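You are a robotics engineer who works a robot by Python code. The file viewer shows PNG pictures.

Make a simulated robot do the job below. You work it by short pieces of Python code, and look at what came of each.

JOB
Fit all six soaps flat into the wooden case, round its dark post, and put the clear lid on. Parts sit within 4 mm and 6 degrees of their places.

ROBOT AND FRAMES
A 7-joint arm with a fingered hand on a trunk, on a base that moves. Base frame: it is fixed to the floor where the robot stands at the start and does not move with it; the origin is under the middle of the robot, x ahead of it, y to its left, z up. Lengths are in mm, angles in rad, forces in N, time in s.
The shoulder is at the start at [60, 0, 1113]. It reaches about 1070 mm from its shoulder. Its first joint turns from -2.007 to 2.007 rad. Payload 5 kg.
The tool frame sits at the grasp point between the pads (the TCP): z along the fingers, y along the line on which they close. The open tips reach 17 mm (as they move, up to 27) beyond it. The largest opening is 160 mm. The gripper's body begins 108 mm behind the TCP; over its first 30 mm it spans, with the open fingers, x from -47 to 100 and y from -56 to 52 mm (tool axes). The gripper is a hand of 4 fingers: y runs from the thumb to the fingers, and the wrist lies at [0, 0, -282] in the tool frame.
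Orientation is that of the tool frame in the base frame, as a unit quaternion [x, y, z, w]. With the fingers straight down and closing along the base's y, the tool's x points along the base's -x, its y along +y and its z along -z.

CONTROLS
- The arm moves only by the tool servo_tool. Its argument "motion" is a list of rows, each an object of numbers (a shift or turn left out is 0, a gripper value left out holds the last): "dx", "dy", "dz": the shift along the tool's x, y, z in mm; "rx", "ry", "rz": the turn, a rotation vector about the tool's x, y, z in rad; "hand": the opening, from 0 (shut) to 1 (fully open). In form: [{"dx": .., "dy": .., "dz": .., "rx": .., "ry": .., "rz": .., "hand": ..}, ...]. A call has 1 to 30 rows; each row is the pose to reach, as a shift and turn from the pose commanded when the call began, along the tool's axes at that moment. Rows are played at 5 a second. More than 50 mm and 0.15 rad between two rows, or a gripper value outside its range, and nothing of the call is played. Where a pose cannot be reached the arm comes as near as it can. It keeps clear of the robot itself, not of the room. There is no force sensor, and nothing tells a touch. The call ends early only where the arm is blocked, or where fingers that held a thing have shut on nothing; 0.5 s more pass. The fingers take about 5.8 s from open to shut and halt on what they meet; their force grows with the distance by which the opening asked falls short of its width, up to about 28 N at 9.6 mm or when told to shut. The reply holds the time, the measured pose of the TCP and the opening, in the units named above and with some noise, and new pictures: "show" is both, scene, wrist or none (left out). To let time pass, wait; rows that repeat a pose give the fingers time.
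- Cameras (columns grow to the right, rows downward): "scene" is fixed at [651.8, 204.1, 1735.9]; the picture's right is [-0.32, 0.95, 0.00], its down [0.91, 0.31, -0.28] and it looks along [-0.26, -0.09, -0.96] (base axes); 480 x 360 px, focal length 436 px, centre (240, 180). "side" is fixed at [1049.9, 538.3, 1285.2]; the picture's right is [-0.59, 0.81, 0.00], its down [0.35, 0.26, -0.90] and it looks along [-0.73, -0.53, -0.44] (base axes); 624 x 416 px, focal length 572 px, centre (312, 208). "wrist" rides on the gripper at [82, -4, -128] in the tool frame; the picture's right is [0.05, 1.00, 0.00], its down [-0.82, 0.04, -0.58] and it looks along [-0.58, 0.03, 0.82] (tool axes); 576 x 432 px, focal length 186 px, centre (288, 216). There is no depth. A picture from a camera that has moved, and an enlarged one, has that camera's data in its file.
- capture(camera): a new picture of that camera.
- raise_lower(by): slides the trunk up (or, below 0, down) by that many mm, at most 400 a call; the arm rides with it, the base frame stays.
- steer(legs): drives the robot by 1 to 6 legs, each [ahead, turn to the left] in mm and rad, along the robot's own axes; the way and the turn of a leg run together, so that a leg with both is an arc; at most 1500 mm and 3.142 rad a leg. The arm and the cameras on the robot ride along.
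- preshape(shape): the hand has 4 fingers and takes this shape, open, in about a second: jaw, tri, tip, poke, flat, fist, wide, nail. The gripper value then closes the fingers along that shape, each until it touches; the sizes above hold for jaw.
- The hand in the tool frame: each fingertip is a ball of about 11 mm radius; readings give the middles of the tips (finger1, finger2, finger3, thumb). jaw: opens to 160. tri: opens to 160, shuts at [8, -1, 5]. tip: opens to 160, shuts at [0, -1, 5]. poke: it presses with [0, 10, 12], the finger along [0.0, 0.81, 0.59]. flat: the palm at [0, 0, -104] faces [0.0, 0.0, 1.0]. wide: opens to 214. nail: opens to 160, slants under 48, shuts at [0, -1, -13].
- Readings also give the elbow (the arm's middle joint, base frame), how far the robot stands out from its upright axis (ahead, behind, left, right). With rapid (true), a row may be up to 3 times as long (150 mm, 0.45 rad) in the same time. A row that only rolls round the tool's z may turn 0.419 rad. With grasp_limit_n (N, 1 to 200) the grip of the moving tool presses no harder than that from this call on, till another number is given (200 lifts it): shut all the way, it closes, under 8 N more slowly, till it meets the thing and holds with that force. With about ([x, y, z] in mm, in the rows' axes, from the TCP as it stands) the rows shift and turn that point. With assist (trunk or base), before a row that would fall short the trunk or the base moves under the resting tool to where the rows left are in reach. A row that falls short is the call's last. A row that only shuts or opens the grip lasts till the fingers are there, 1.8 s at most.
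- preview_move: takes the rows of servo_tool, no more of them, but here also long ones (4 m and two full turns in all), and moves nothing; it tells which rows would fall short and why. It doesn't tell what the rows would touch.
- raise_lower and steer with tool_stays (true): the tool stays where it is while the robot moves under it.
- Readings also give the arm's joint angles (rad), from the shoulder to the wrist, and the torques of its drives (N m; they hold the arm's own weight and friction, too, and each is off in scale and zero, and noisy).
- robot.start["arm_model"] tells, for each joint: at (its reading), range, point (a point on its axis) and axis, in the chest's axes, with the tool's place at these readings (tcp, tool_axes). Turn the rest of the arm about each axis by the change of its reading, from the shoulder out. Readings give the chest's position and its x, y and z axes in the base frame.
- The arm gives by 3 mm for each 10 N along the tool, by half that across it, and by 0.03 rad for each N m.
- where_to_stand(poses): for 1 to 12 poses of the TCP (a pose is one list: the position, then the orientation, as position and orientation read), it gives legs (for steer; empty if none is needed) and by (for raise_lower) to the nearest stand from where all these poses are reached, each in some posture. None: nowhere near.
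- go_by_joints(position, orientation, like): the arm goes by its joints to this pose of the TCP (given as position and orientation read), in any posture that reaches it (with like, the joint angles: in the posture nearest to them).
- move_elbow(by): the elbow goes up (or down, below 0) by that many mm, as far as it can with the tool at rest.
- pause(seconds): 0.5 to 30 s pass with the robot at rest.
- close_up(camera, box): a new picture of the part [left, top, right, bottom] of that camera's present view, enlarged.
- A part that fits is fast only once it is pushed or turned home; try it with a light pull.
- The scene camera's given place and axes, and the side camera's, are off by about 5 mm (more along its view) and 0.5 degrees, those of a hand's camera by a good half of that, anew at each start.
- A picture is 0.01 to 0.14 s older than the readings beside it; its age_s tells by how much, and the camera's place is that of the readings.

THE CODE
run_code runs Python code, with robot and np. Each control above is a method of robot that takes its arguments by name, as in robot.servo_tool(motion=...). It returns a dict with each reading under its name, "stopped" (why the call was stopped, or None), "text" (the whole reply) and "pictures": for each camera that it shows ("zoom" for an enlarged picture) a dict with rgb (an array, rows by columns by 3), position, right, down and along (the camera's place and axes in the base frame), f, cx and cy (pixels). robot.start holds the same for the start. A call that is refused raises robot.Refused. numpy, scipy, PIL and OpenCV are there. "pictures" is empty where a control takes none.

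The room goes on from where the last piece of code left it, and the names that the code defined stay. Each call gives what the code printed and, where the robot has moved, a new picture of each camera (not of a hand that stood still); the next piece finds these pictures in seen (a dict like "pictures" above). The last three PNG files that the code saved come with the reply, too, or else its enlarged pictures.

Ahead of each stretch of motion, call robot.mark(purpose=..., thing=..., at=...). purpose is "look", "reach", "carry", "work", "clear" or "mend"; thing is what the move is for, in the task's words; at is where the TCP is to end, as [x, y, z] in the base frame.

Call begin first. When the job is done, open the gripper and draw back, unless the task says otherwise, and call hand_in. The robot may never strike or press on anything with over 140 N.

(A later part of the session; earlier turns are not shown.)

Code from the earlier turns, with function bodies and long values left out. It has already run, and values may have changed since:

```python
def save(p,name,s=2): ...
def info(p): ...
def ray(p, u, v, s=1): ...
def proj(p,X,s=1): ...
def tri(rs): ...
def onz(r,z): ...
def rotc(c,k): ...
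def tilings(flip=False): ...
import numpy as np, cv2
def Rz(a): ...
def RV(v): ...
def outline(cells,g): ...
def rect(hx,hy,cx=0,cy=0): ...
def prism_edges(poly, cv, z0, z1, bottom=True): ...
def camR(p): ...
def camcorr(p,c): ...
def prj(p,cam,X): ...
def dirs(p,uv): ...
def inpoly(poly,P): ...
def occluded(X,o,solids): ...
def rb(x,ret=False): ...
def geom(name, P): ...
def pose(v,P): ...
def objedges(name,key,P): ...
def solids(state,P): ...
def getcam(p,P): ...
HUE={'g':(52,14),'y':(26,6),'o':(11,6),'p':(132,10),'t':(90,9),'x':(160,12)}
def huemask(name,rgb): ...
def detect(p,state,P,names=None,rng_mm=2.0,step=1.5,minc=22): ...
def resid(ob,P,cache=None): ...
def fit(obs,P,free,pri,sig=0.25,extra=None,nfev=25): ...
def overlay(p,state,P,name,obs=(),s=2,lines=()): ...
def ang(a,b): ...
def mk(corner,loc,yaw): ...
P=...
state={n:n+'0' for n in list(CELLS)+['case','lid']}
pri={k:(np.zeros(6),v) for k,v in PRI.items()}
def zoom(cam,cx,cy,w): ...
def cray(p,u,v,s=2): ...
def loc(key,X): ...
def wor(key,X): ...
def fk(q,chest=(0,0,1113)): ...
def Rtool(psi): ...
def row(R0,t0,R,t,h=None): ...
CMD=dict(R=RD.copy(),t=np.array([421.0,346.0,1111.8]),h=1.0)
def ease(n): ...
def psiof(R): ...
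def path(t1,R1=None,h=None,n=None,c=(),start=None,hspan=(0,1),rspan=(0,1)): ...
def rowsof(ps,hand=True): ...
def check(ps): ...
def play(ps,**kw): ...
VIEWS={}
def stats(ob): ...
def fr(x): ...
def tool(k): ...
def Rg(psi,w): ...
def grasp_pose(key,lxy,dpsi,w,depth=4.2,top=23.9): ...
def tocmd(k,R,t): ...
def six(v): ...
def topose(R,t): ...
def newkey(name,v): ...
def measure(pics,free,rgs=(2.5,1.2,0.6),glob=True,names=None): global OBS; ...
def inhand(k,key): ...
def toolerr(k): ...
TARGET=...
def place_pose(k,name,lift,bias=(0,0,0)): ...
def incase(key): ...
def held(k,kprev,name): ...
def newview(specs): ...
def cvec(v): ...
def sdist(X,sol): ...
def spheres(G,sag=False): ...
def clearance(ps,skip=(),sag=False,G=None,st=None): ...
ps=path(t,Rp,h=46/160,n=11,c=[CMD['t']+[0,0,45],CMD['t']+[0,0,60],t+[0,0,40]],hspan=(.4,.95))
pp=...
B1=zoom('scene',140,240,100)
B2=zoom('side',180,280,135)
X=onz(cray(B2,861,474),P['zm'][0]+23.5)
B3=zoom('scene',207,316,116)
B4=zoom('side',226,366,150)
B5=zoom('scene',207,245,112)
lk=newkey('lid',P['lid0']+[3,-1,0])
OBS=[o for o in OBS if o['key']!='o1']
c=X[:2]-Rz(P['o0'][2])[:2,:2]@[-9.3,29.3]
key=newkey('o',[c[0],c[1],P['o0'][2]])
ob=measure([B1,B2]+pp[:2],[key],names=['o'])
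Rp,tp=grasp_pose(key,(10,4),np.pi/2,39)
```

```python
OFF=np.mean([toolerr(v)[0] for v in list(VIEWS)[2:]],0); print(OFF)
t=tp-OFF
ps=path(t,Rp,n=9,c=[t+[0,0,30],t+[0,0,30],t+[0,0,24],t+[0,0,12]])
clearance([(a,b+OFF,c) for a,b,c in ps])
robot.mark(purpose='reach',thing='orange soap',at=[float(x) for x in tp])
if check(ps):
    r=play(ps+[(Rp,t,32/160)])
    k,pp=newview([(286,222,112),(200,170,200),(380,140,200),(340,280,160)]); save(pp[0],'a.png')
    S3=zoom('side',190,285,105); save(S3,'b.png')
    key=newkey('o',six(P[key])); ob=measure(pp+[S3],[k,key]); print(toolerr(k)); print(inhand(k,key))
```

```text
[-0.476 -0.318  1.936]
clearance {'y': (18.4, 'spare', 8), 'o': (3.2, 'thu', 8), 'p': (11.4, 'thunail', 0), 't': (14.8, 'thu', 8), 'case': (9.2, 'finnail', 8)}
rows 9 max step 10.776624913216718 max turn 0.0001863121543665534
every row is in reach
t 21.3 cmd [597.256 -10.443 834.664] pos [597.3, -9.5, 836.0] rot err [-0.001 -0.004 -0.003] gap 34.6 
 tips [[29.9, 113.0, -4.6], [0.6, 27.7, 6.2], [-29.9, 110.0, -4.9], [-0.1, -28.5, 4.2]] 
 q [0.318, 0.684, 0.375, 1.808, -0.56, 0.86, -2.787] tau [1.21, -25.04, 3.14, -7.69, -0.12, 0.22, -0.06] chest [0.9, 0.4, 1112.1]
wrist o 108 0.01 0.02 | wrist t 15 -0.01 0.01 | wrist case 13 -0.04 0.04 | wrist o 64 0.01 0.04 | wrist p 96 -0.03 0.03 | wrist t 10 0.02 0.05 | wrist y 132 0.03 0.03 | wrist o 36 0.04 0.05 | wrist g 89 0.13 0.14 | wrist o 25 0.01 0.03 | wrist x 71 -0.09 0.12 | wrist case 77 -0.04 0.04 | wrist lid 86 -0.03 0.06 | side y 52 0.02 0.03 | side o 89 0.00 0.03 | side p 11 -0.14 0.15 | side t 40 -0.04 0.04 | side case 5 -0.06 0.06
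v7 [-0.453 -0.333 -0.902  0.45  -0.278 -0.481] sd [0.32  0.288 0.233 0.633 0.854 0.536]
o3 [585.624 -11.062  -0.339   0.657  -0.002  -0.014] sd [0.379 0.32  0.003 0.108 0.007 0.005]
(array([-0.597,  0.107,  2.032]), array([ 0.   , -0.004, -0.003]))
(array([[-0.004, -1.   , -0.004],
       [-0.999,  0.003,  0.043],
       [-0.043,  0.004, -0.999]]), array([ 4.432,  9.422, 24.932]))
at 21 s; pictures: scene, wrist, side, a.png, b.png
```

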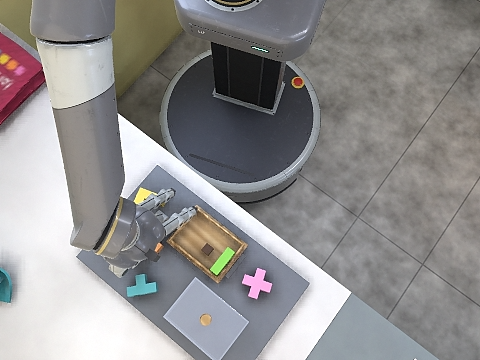

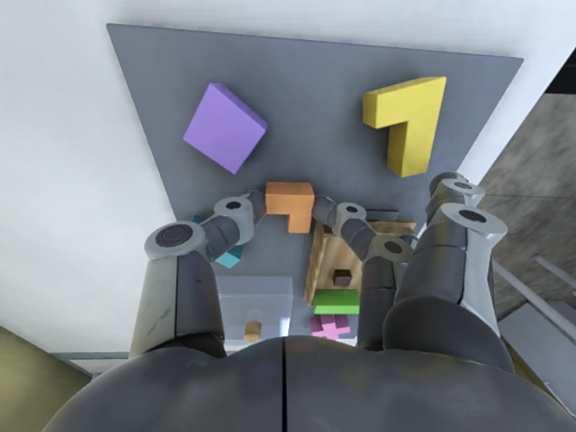

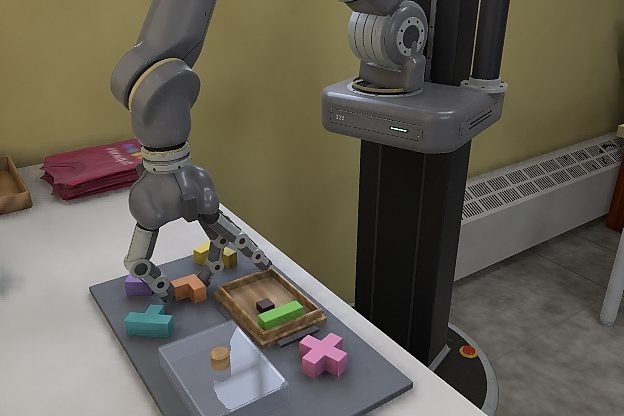

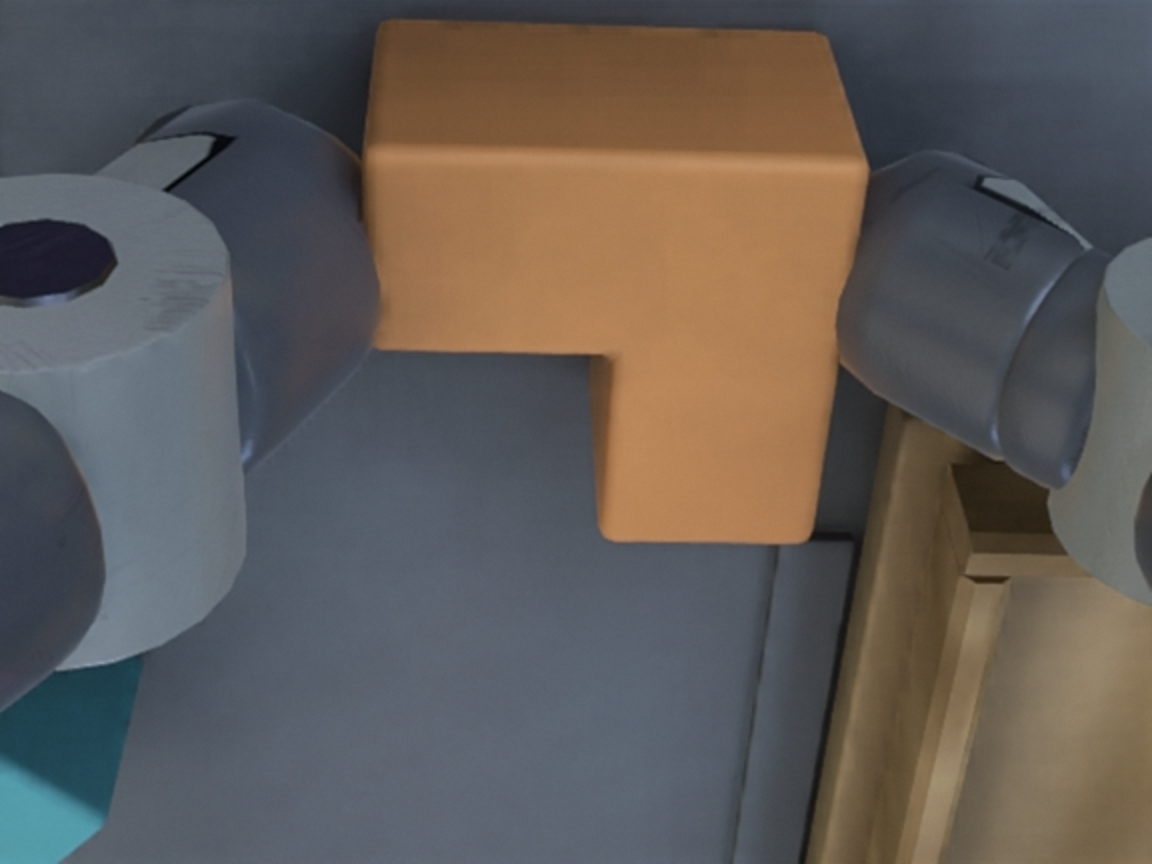

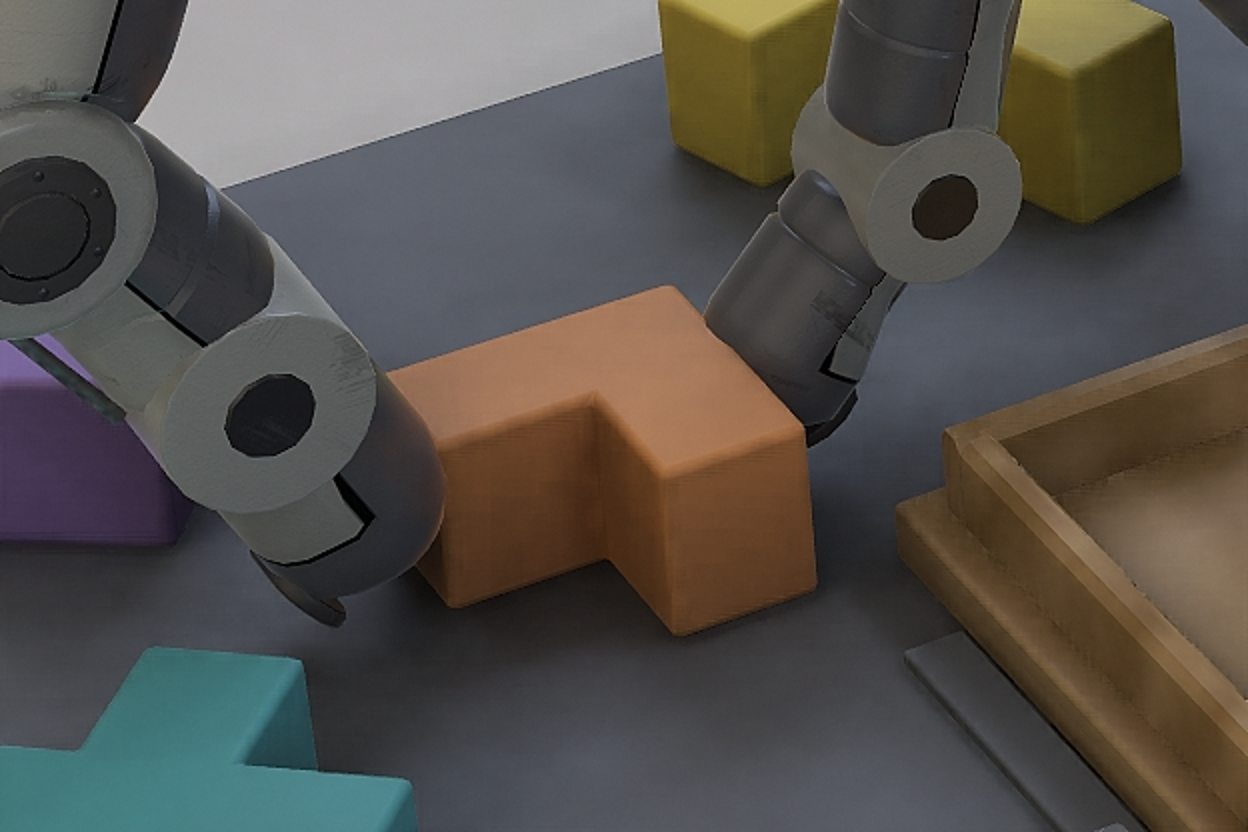

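```python
R,t=tocmd(k,*place_pose(k,'o',16,(-.3,-.3,0))); print(t,psiof(R))
ps=path(t,R,n=10,c=[CMD['t']+[0,0,40],CMD['t']+[0,0,55],t+[0,0,25]])
clearance([(a,b+OFF,c) for a,b,c in ps],skip=['o'],sag=True,G=35)
robot.mark(purpose='carry',thing='orange soap',at=[float(t[0]),float(t[1]),float(t[2]-14)])
if check(ps):
    r=play(ps); kp=k
    k,pp=newview([(286,222,112),(260,260,160),(150,170,240),(300,100,200)]); save(pp[1],'a.png')
    S3=zoom('side',275,290,132); save(S3,'b.png')
    key=held(k,kp,'o'); ob=measure(pp+[S3],[k,key]); print(toolerr(k)); print(inhand(k,key)); print('in case',incase(key))
```

```text
[517.997  67.761 857.871] 1.2275285012231396
clearance {'y': (-7.0, 'spare', 0), 'p': (16.0, 'thu', 0), 't': (18.8, 'thu', 0), 'case': (-4.7, 'spare', 0)}
rows 10 max step 26.216734440587853 max turn 0.0019629151768540873
every row is in reach
t 23.8 cmd [517.997  67.761 857.871] pos [516.7, 69.7, 857.8] rot err [ 0.001 -0.006 -0.002] gap 34.3 
 tips [[30.2, 97.9, 3.7], [0.6, 27.7, 6.2], [-30.3, 105.7, 0.1], [-0.1, -28.5, 4.2]] 
 q [0.243, 0.518, 0.442, 2.049, -0.506, 0.787, -2.611] tau [1.78, -20.14, 2.67, -6.69, -0.11, 0.25, 0.0] chest [0.9, 0.5, 1112.1]
wrist g 44 0.04 0.04 | wrist o 80 -0.01 0.04 | wrist case 78 0.00 0.04 | wrist g 115 0.11 0.12 | wrist o 37 -0.01 0.04 | wrist x 115 0.04 0.05 | wrist case 85 -0.03 0.05 | wrist lid 5 -0.25 0.25 | wrist g 23 0.08 0.08 | wrist o 16 -0.16 0.16 | wrist p 8 0.04 0.11 | wrist t 124 -0.04 0.05 | wrist case 82 -0.03 0.04 | wrist lid 8 0.15 0.15 | wrist case 34 0.02 0.05 | side g 59 -0.01 0.04 | side o 67 0.02 0.03 | side case 63 -0.00 0.05 | side lid 28 0.08 0.08
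v8 [-0.152 -0.207 -0.117  1.415 -0.534  0.215] sd [0.289 0.262 0.218 0.681 0.757 0.503]
o4 [504.49   67.832  -0.343  23.782   0.002  -0.006] sd [0.333 0.307 0.004 0.129 0.009 0.007]
(array([-2.383,  0.579,  2.276]), array([ 0.002, -0.004,  0.   ]))
(array([[-0.   , -1.   , -0.003],
       [-0.999,  0.   ,  0.05 ],
       [-0.05 ,  0.003, -0.999]]), array([ 4.355,  9.185, 25.332]))
in case [-1.871 -0.386 -0.    15.782  0.002 -0.006]
at 24 s; pictures: scene, wrist, side, a.png, b.png
```

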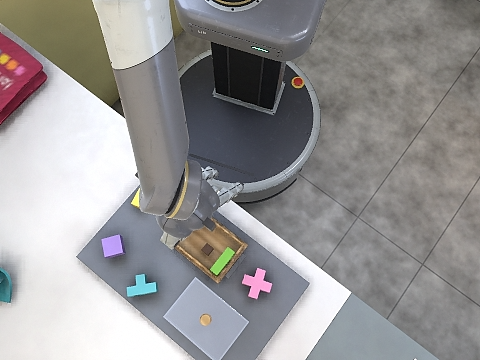

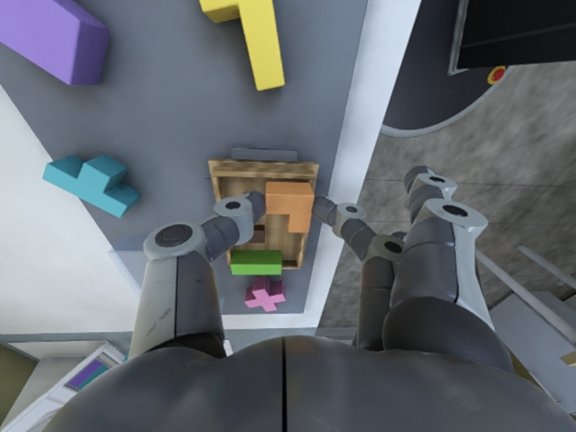

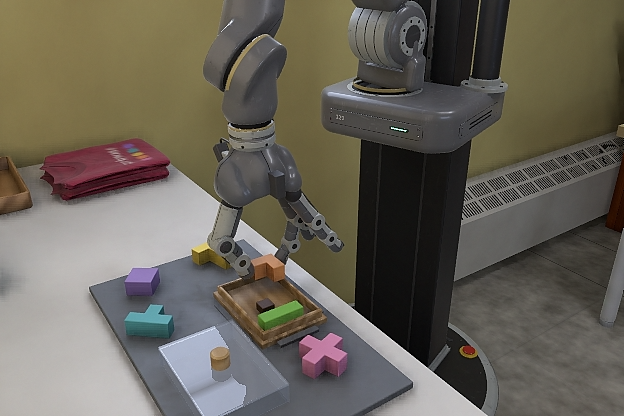

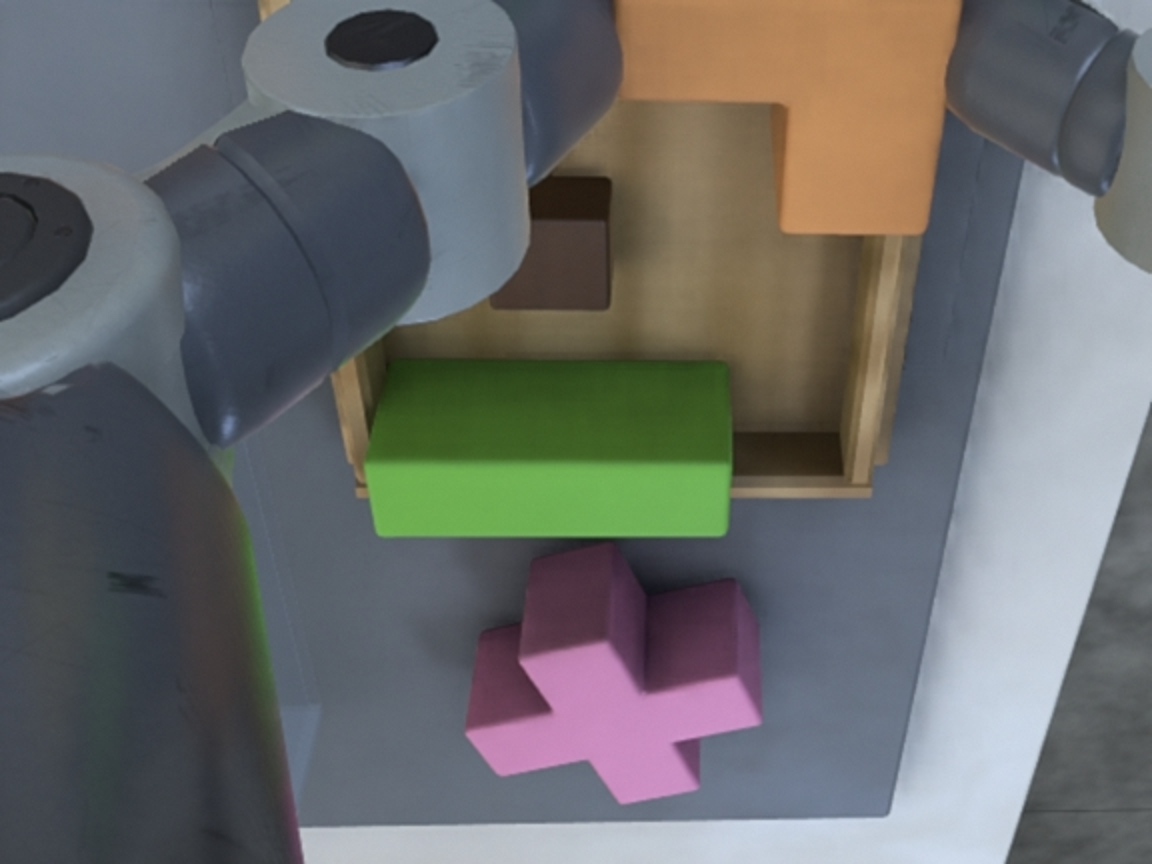

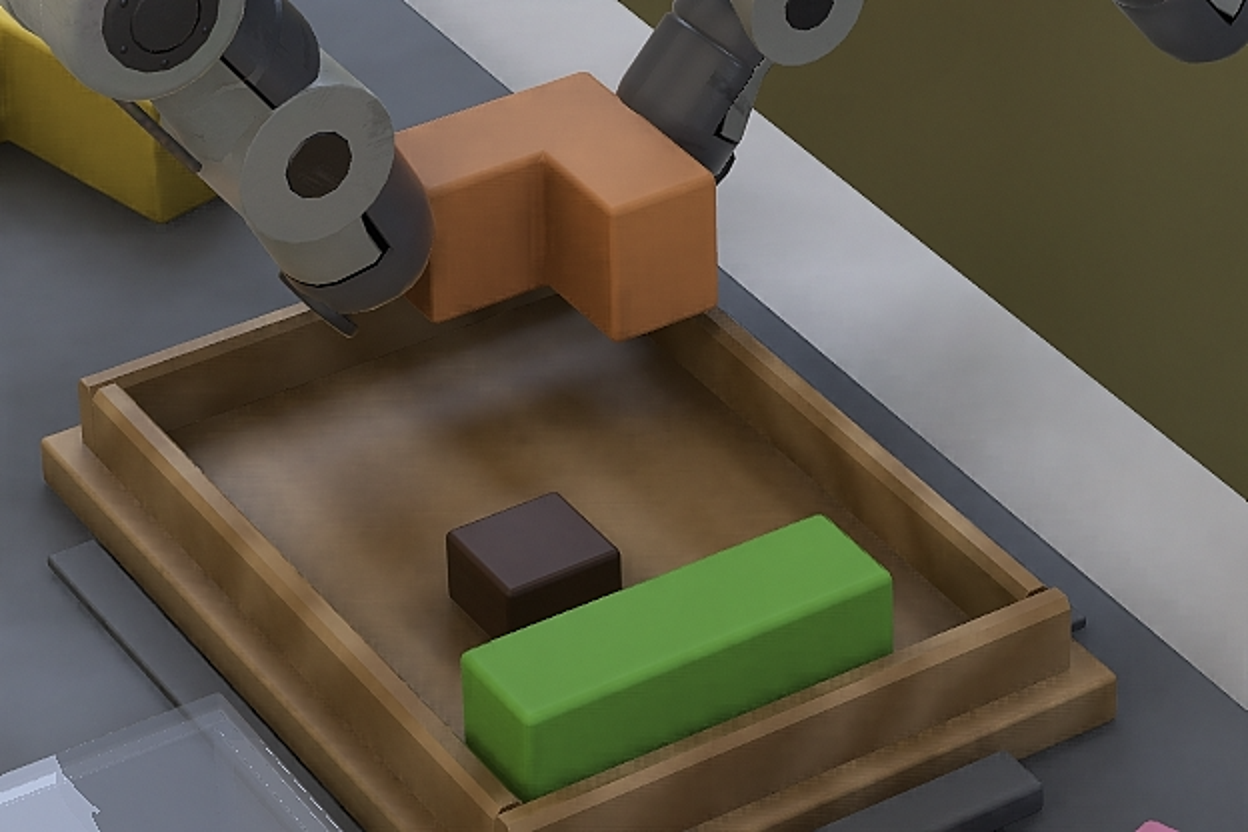

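```python
R,t=tocmd(k,*place_pose(k,'o',1.8,(-.3,-.2,0))); print(t-CMD['t'])
ps=path(t,R,n=7,c=[t+[0,0,14],t+[0,0,14],t+[0,0,12],t+[0,0,6]])
r=play(ps); kp=k
k,pp=newview([(286,222,112),(260,260,160),(150,170,240),(300,100,200)]); save(pp[1],'a.png')
S3=zoom('side',275,290,132); save(S3,'b.png')
key=held(k,kp,'o'); ob=measure(pp+[S3],[k,key]); print(toolerr(k)); print(inhand(k,key)); print('in case',incase(key))
```

```text
[  1.698  -0.342 -14.052]
t 25.5 cmd [519.695  67.418 843.819] pos [519.3, 68.5, 845.7] rot err [-0.     0.001  0.   ] gap 34.4 
 tips [[30.2, 97.9, 3.7], [0.6, 27.7, 6.2], [-30.3, 105.7, 0.1], [-0.1, -28.5, 4.2]] 
 q [0.232, 0.557, 0.428, 2.032, -0.522, 0.778, -2.599] tau [0.68, -20.03, 1.79, -6.74, -0.24, -0.01, 0.01] chest [0.7, 0.5, 1112.1]
wrist g 34 0.06 0.06 | wrist o 28 0.06 0.11 | wrist case 96 -0.02 0.04 | wrist g 114 0.07 0.08 | wrist o 20 -0.04 0.12 | wrist x 86 -0.02 0.07 | wrist case 127 -0.01 0.05 | wrist o 16 -0.08 0.08 | wrist p 15 -0.17 0.17 | wrist t 118 0.00 0.06 | wrist case 67 0.00 0.07 | wrist case 27 -0.02 0.04 | side g 59 -0.02 0.03 | side o 51 -0.03 0.07 | side case 64 -0.03 0.15 | side lid 31 0.07 0.07
v9 [ 1.191 -0.224 -0.458 -0.071 -1.176 -0.021] sd [0.279 0.251 0.208 0.716 0.789 0.508]
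o5 [507.329  66.642  -0.348  10.488   0.002   0.004] sd [0.38  0.33  0.007 0.179 0.016 0.011]
(array([-1.062, -0.301,  2.477]), array([-0.001,  0.001, -0.001]))
(array([[ 0.003, -1.   ,  0.003],
       [-0.999, -0.003,  0.05 ],
       [-0.05 , -0.003, -0.999]]), array([ 4.231,  9.113, 25.562]))
in case [ 1.131 -0.672 -0.006  2.488  0.002  0.004]
at 26 s; pictures: scene, wrist, side, a.png, b.png
```

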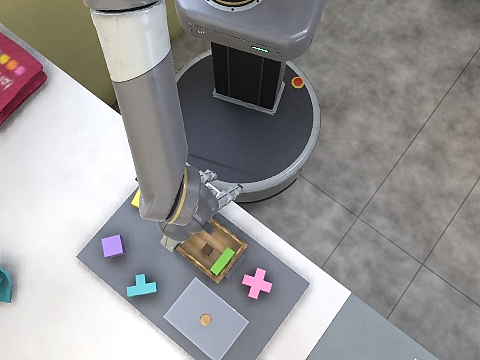

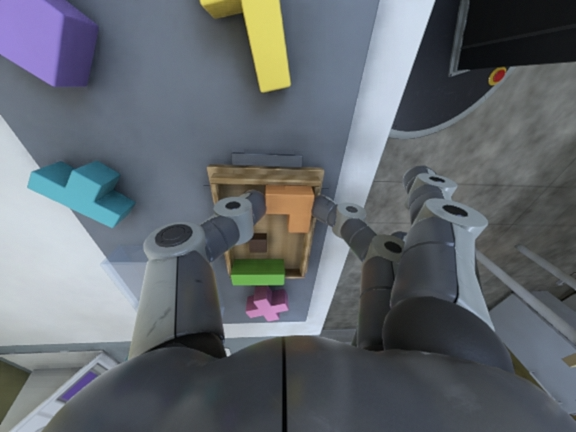

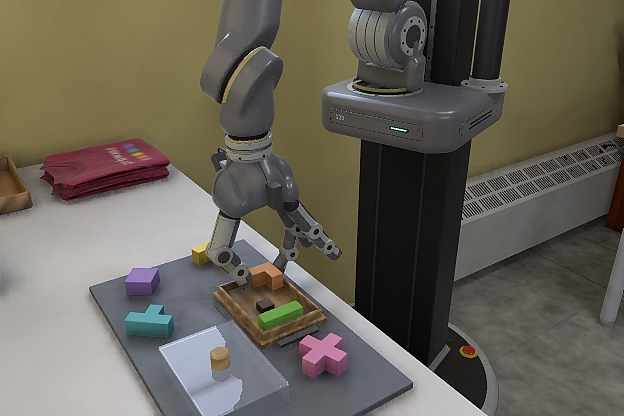

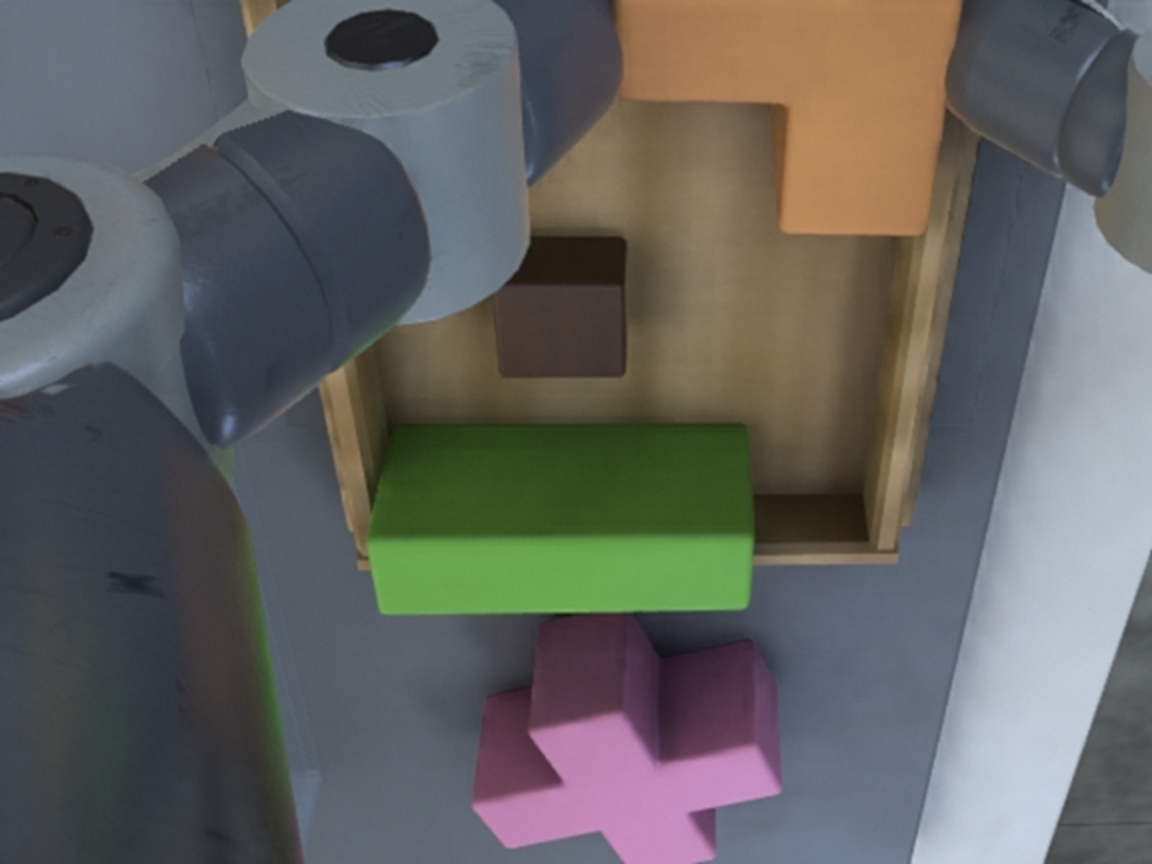

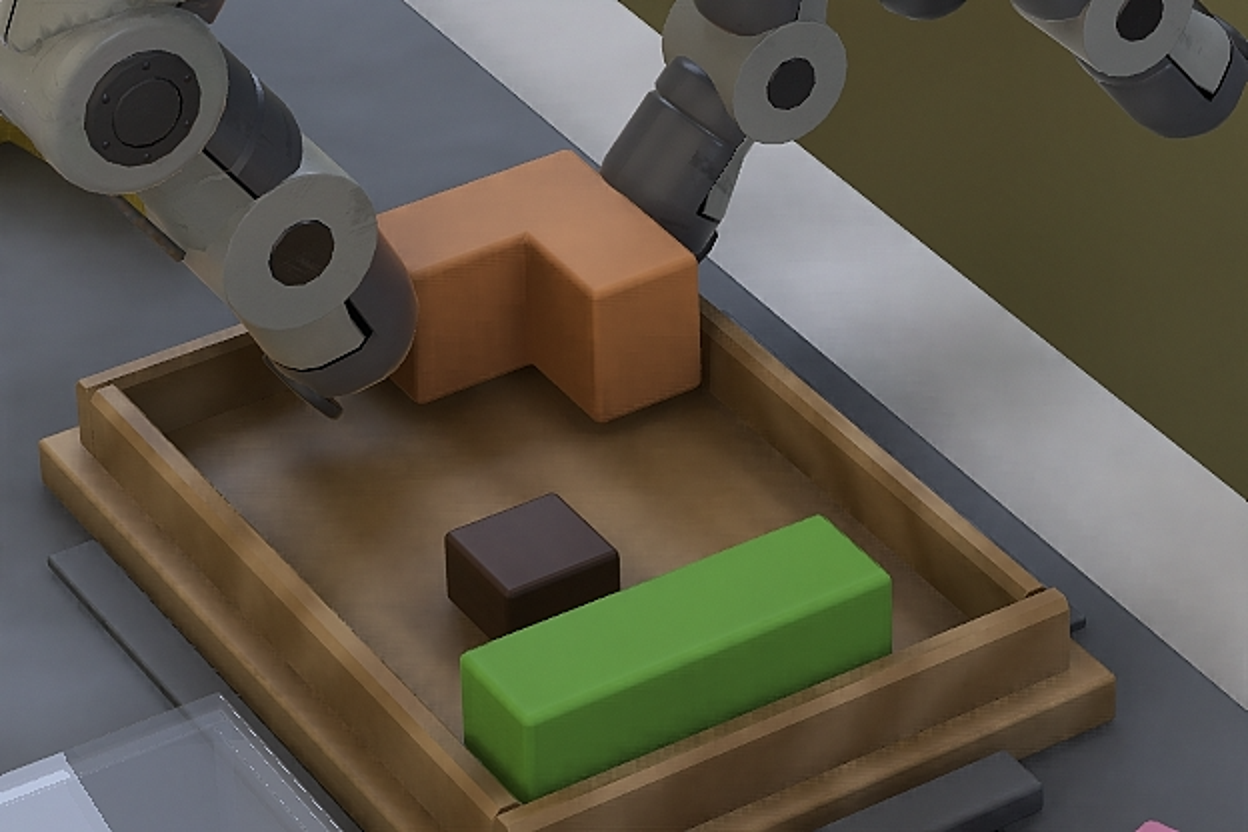

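```python
OBS=[o for o in OBS if not any(o is x for x in ob)]
t=CMD['t']+cvec([-1.1,0.1,-0.4])
r=play([(CMD['R'],t,CMD['h'])]); kp=k
k,pp=newview([(286,222,112),(260,260,160),(150,170,240),(280,160,160)]); save(pp[3],'a.png')
S3=zoom('side',272,305,132); save(S3,'b.png')
def flatkey(name):
    v=six(P[state[name]]).copy(); v[3:]=[8,0,0]; key=newkey(name,v); pri[key]=(v.copy(),np.array([3,3,.1,.1,.001,.001])); return key
ck=newkey('case',P[state['case']]); gk=flatkey('g')
key=held(k,kp,'o'); ob=measure(pp+[S3],[k,key,ck,gk]); print(toolerr(k)); print(inhand(k,key)); print('in case',incase(key),incase(gk),P['case0'])
```

```text
t 26.2 cmd [518.693  67.882 843.419] pos [519.5, 68.7, 844.2] rot err [0.001 0.002 0.   ] gap 35.5 
 tips [[30.5, 95.1, 3.9], [0.0, 26.6, 5.8], [-30.3, 105.7, 0.1], [0.3, -29.7, 4.0]] 
 q [0.23, 0.557, 0.428, 2.035, -0.522, 0.775, -2.595] tau [0.96, -21.19, 2.51, -5.69, -0.14, 0.06, 0.01] chest [0.8, 0.5, 1112.1]
wrist g 30 0.04 0.05 | wrist o 26 0.00 0.05 | wrist case 95 0.00 0.03 | wrist g 112 0.12 0.12 | wrist o 21 -0.04 0.06 | wrist x 79 0.05 0.07 | wrist case 133 -0.02 0.04 | wrist o 9 -0.11 0.11 | wrist p 9 0.05 0.07 | wrist t 115 -0.04 0.05 | wrist case 86 -0.04 0.06 | wrist o 24 0.01 0.05 | wrist case 68 -0.02 0.04 | side g 59 -0.03 0.04 | side o 47 0.02 0.03 | side x 40 -0.00 0.02 | side case 73 0.01 0.04 | side lid 56 0.09 0.09
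v10 [ 0.108  1.324  0.811  1.002 -0.614 -0.092] sd [0.291 0.262 0.208 0.739 0.829 0.563]
o6 [506.315  66.848  -0.342  10.127  -0.002   0.023] sd [0.388 0.334 0.006 0.178 0.014 0.012]
case1 [551.779 104.352  -0.341] sd [0.283 0.263 0.001]
g5 [578.234 148.864   1.229   7.942  -0.      0.   ] sd [0.274 0.252 0.005 0.061 0.001 0.001]
(array([-1.041, -0.517,  2.417]), array([ 0.001,  0.001, -0.   ]))
(array([[-0.001, -1.   , -0.002],
       [-1.   ,  0.001,  0.031],
       [-0.031,  0.002, -1.   ]]), array([ 4.316,  9.176, 24.807]))
in case [-0.309 -0.546 -0.001  2.127 -0.002  0.023] [ 0.051  0.795 -0.    -0.058 -0.    -0.   ] [551.532 104.44   -0.342]
at 26 s; pictures: scene, wrist, side, a.png, b.png
```

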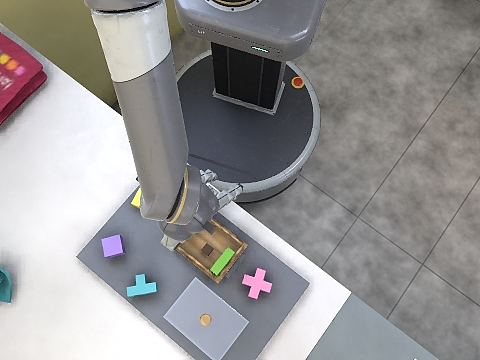

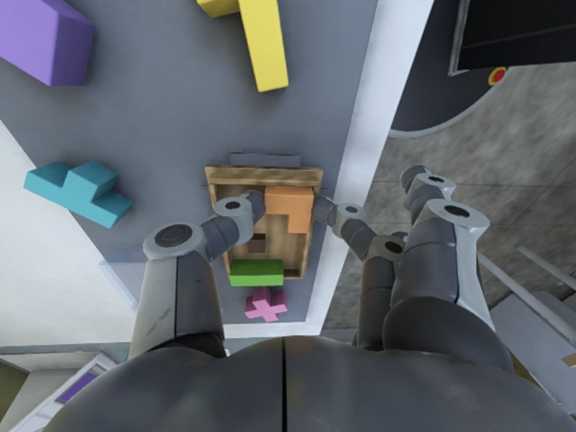

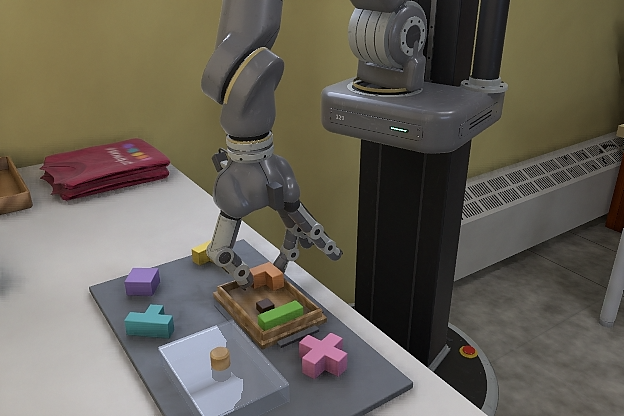

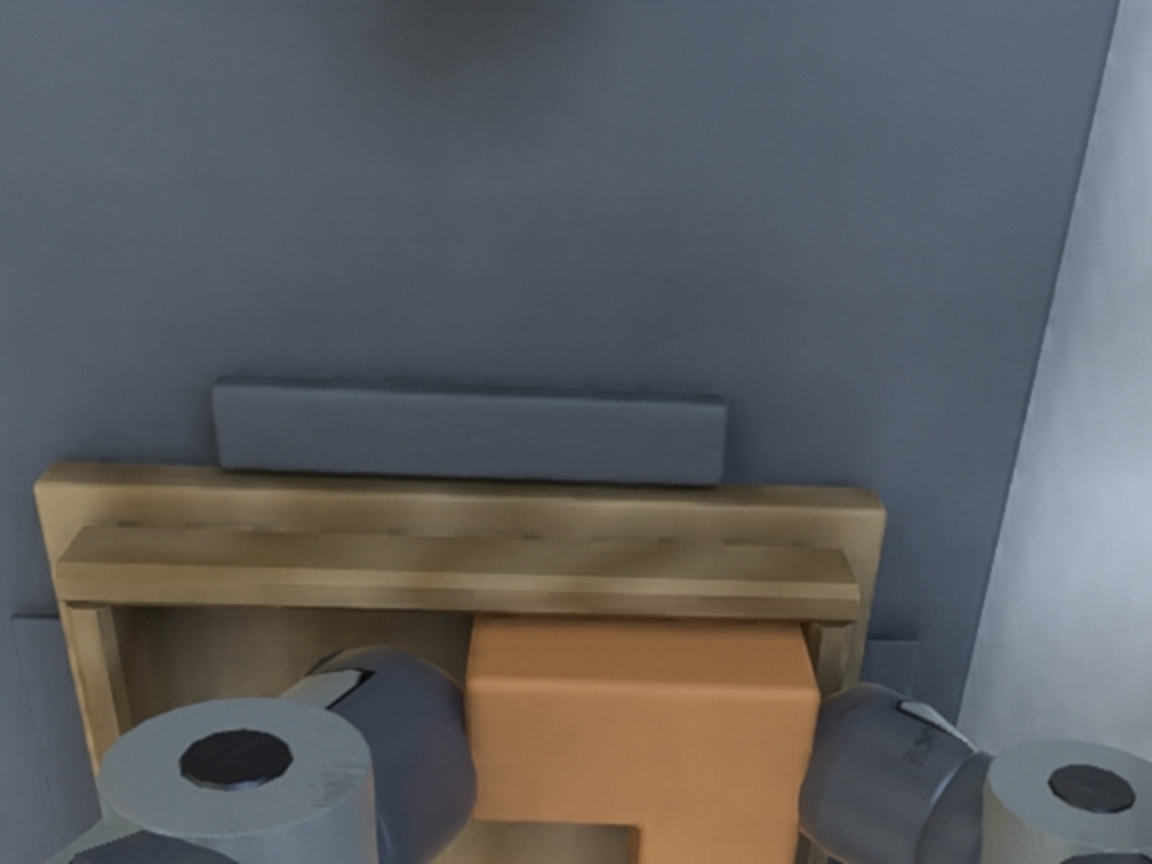

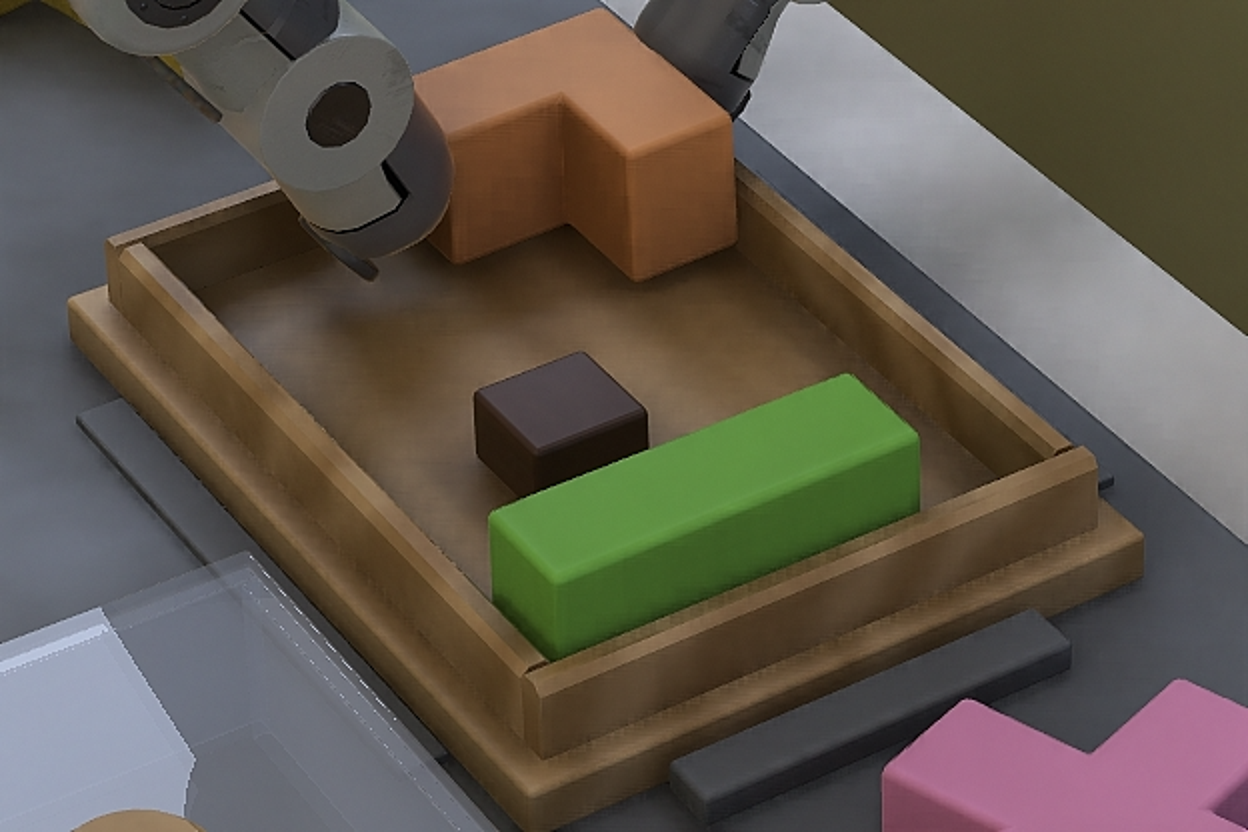

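```python
robot.mark(purpose='clear',thing='orange soap',at=[float(x) for x in CMD['t']])
r=play([(CMD['R'],CMD['t'],46/160)])
OFF=np.array([-0.7,-0.1,2.1])
Rp,tp=grasp_pose('p0',(10,10),0,39)
clearance([(Rp,tp,49/160)],sag=True)
t=tp-OFF+[0,0,28]
ps=path(t,Rp,h=49/160,n=11,c=[CMD['t']+[0,0,45],CMD['t']+[0,0,60],t+[0,0,40]],hspan=(.4,.8),rspan=(.12,.95))
clearance([(a,b+OFF,c) for a,b,c in ps],sag=True)
if r['finger_gap']>42 and check(ps):
    robot.mark(purpose='reach',thing='purple soap',at=[float(x) for x in tp])
    r=play(ps)
    k,pp=newview([(286,200,128),(360,170,200),(340,280,160)]); save(pp[0],'a.png')
    S3=zoom('side',272,305,132); save(S3,'b.png'); B5=zoom('scene',207,245,112); save(B5,'c.png')
    ck=newkey('case',P[state['case']]); gk=flatkey('g'); ok_=flatkey('o')
    ob=measure(pp+[S3,B5],[k,ck,gk,ok_]); print(toolerr(k)); print(incase(gk),incase(ok_))
```

```text
t 27.7 cmd [518.693  67.882 843.419] pos [519.5, 68.7, 843.9] rot err [-0.     0.001 -0.002] gap 45.3 
 tips [[30.3, 123.4, -14.3], [-0.5, 33.6, 5.6], [-30.0, 119.2, -11.7], [0.3, -36.7, 3.6]] 
 q [0.229, 0.555, 0.428, 2.037, -0.522, 0.773, -2.594] tau [1.22, -21.49, 2.47, -6.53, -0.1, 0.21, -0.02] chest [0.9, 0.5, 1112.1]
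clearance {'y': (16.6, 'spare', 0), 'p': (4.7, 'thu', 0), 'case': (3.3, 'spare', 0)}
clearance {'o': (3.2, 'fin', 0), 'p': (16.6, 'thu', 10), 'case': (4.0, 'fin', 0)}
rows 11 max step 37.45830868686299 max turn 0.09343094922681859
every row is in reach
t 30.4 cmd [620.929 -76.939 862.552] pos [621.1, -77.1, 860.8] rot err [-0.001  0.004  0.002] gap 48.7 
 tips [[30.0, 125.5, -15.1], [-0.1, 34.8, 6.2], [-29.9, 123.9, -15.2], [-0.6, -36.8, 3.8]] 
 q [0.332, 0.674, 0.243, 1.703, -0.426, 0.949, -2.429] tau [1.01, -26.13, 1.4, -8.42, -0.17, 0.09, -0.04] chest [0.9, 0.5, 1112.4]
wrist p 109 -0.04 0.05 | wrist t 18 -0.01 0.04 | wrist y 12 0.36 0.36 | wrist p 109 -0.02 0.04 | wrist t 12 -0.04 0.09 | wrist case 43 -0.04 0.06 | wrist t 108 -0.02 0.04 | wrist lid 85 0.02 0.10 | side g 59 -0.01 0.05 | side o 58 -0.00 0.02 | side x 40 0.00 0.02 | side case 79 0.01 0.04 | side lid 60 -0.04 0.05 | scene g 71 -0.04 0.05 | scene y 6 -0.28 0.59 | scene t 5 -0.02 0.02 | scene x 67 -0.03 0.05 | scene case 294 0.01 0.04 | scene lid 30 -0.01 0.02
v11 [ 0.483  0.739 -0.2    0.433 -0.737 -0.018] sd [0.267 0.301 0.256 0.884 0.838 0.592]
case2 [551.683 104.325  -0.341] sd [0.268 0.249 0.001]
g6 [578.241 148.93    1.228   8.003   0.      0.   ] sd [0.27  0.243 0.004 0.081 0.001 0.001]
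o7 [506.337  66.781  -0.334   8.     -0.     -0.   ] sd [0.344 0.344 0.009 0.1   0.001 0.001]
(array([-0.672, -1.108,  0.156]), array([-0.001,  0.003,  0.003]))
[ 0.112  0.919 -0.002  0.003 -0.     0.   ] [-0.18  -0.546  0.007  0.    -0.    -0.   ]
at 30 s; pictures: scene, wrist, side, a.png, b.png, c.png
```

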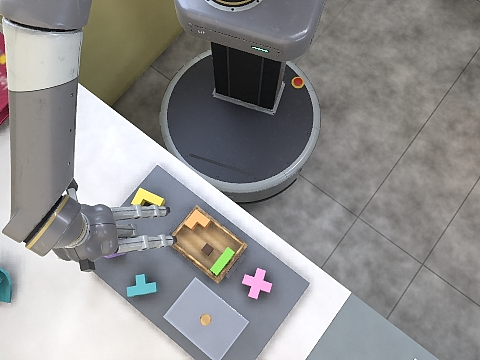

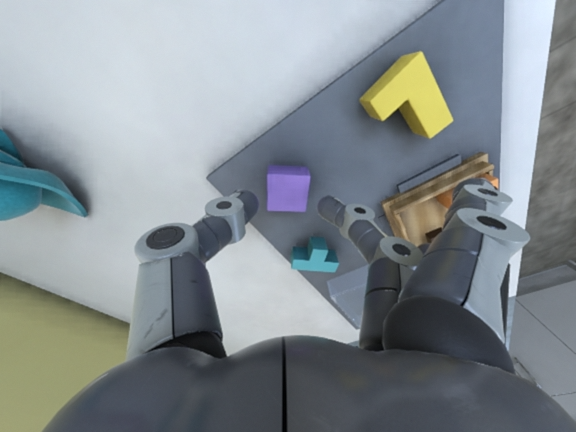

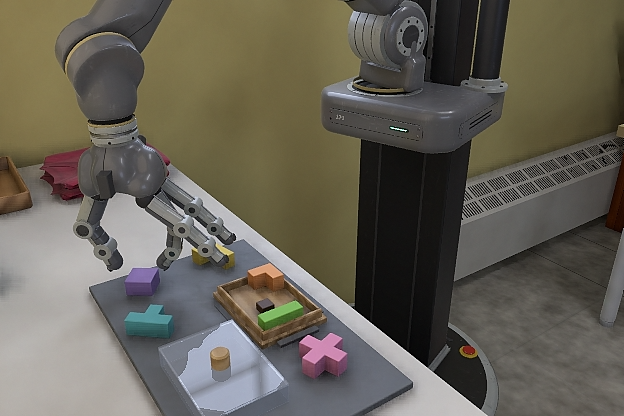

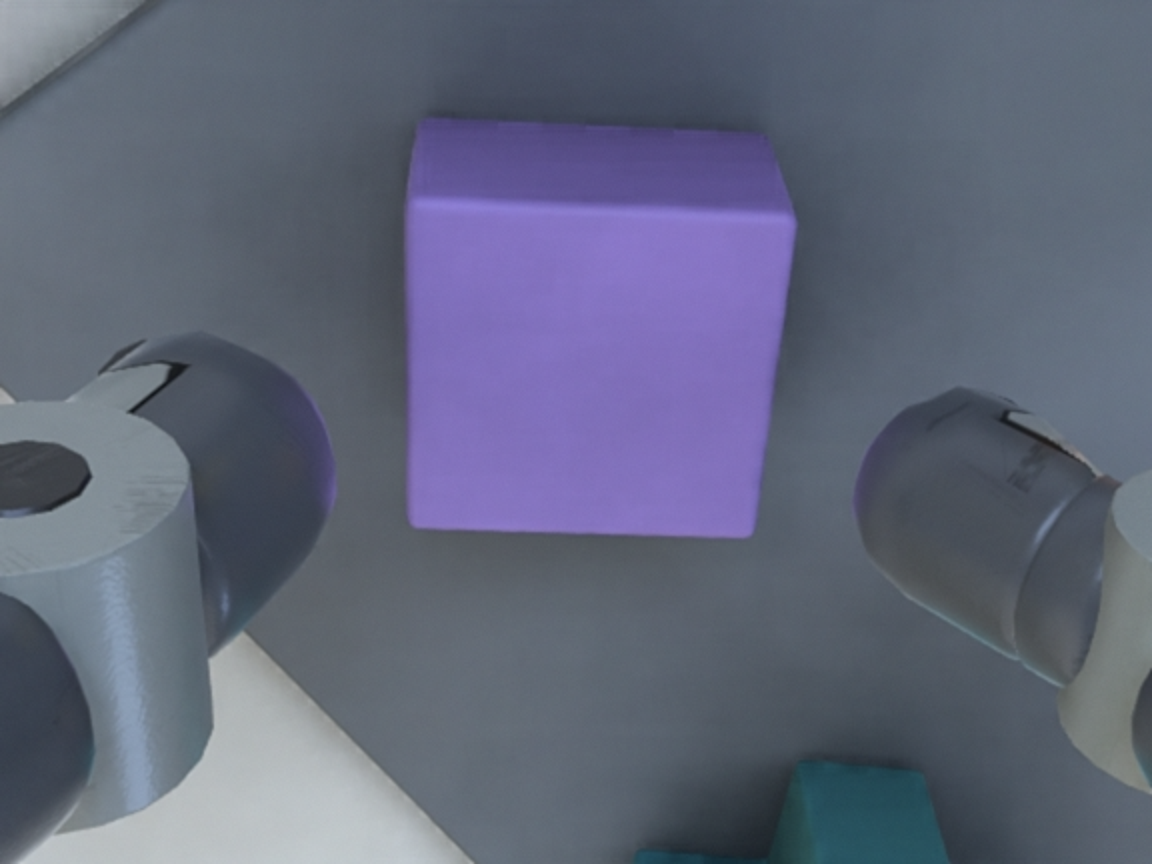

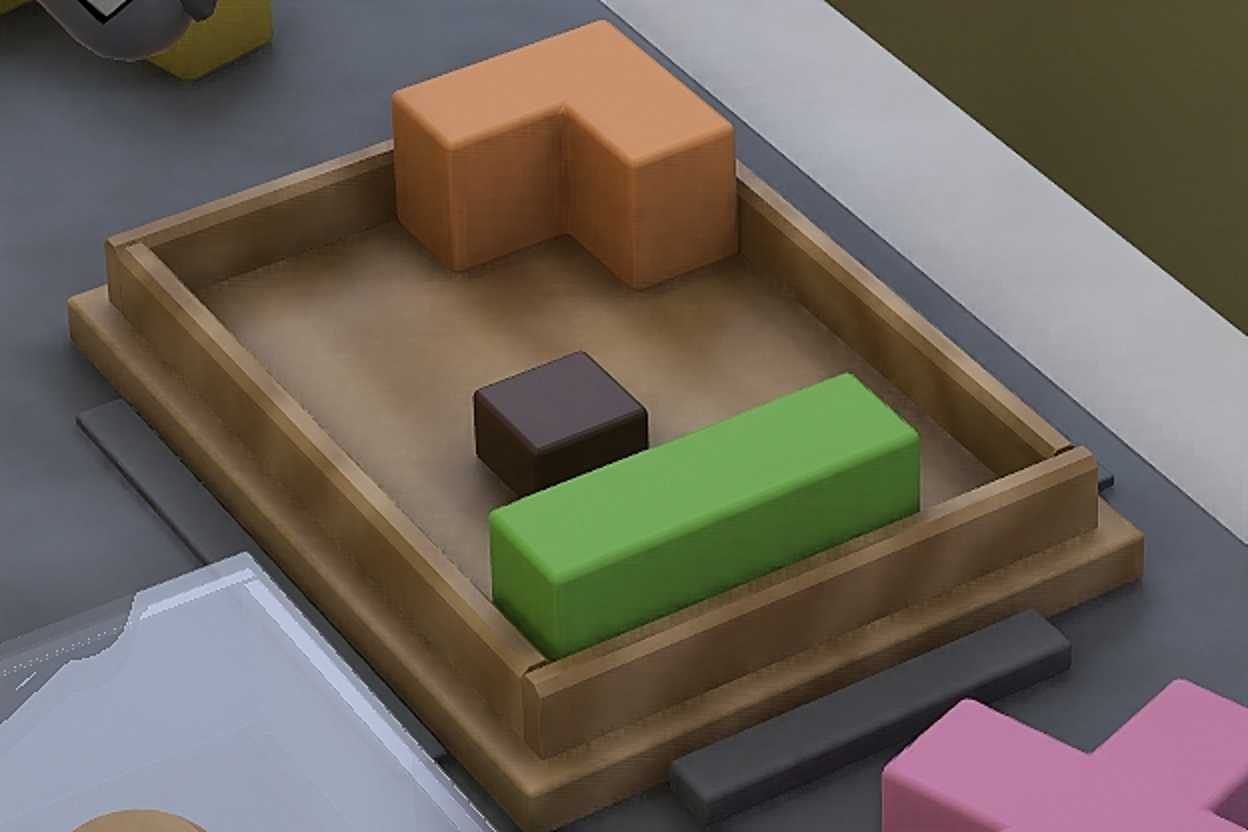

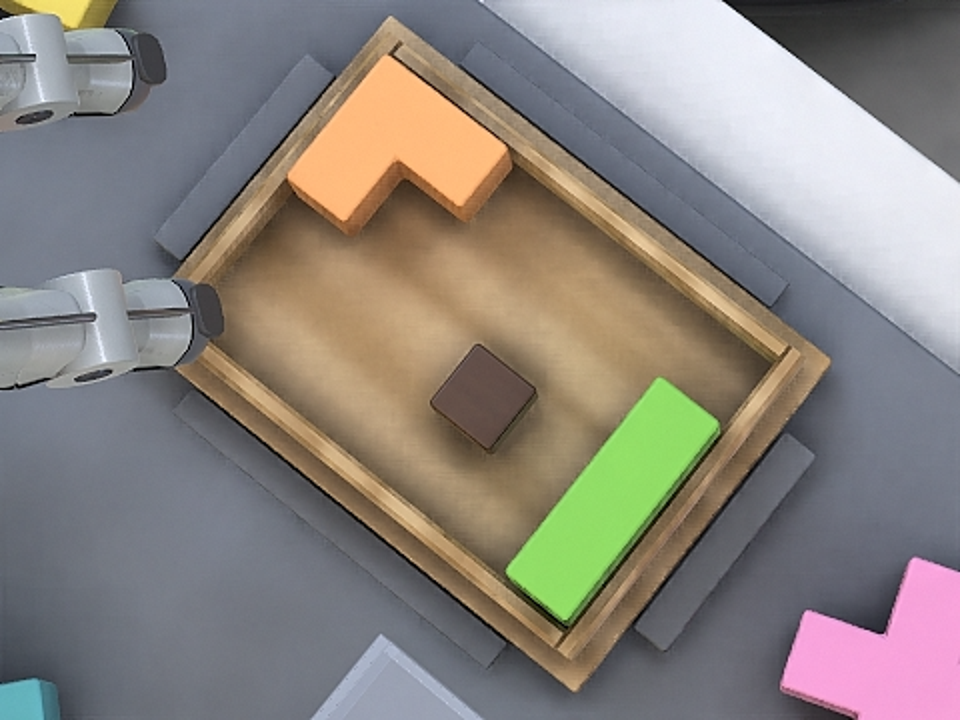

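```python
HUE['o']=(12,7)
Rp,tp=grasp_pose('p0',(10,10),0,39)
t=tp-np.array([-0.7,-0.8,0.6])
ps=path(t,Rp,n=6,c=[t+[0,0,15]])
r=play(ps+[(Rp,t,30/160)],grasp_limit_n=3)
k,pp=newview([(286,222,112),(400,170,240),(340,280,160)]); save(pp[0],'a.png')
S3=zoom('side',150,285,105); save(S3,'b.png')
key=newkey('p',six(P['p0'])); ob=measure(pp+[S3],[k,key]); print(toolerr(k)); print(inhand(k,key))
```

```text
t 32.9 cmd [620.838 -76.352 835.908] pos [620.2, -77.6, 835.9] rot err [-0.001  0.004  0.002] gap 34.1 
 tips [[30.4, 117.0, -9.1], [-0.1, 28.5, 7.3], [-30.1, 115.3, -8.3], [-0.3, -29.7, 4.3]] 
 q [0.326, 0.716, 0.237, 1.705, -0.424, 0.897, -2.403] tau [0.98, -26.34, 1.16, -8.23, -0.18, 0.25, -0.05] chest [0.9, 0.4, 1112.4]
wrist p 71 0.00 0.04 | wrist t 12 -0.04 0.05 | wrist y 11 0.22 0.22 | wrist p 63 -0.01 0.03 | wrist t 7 0.12 0.12 | wrist case 39 -0.03 0.06 | wrist p 27 0.01 0.01 | wrist t 90 -0.02 0.04 | wrist case 6 -0.02 0.02 | wrist lid 42 0.03 0.11 | side p 84 -0.01 0.05 | side t 56 -0.04 0.04
v12 [-0.811 -0.287 -0.46  -0.089 -1.154 -0.858] sd [0.271 0.301 0.251 0.919 0.936 0.691]
p1 [617.454 -90.901   0.59    0.005  -0.003  -0.008] sd [0.376 0.305 0.004 0.13  0.006 0.007]
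(array([-0.488, -1.052,  2.566]), array([-0.002,  0.003,  0.002]))
(array([[-1.   , -0.001,  0.011],
       [-0.001,  0.999,  0.036],
       [-0.011,  0.036, -0.999]]), array([  9.839, -10.492,  26.585]))
at 33 s; pictures: scene, wrist, side, a.png, b.png
```

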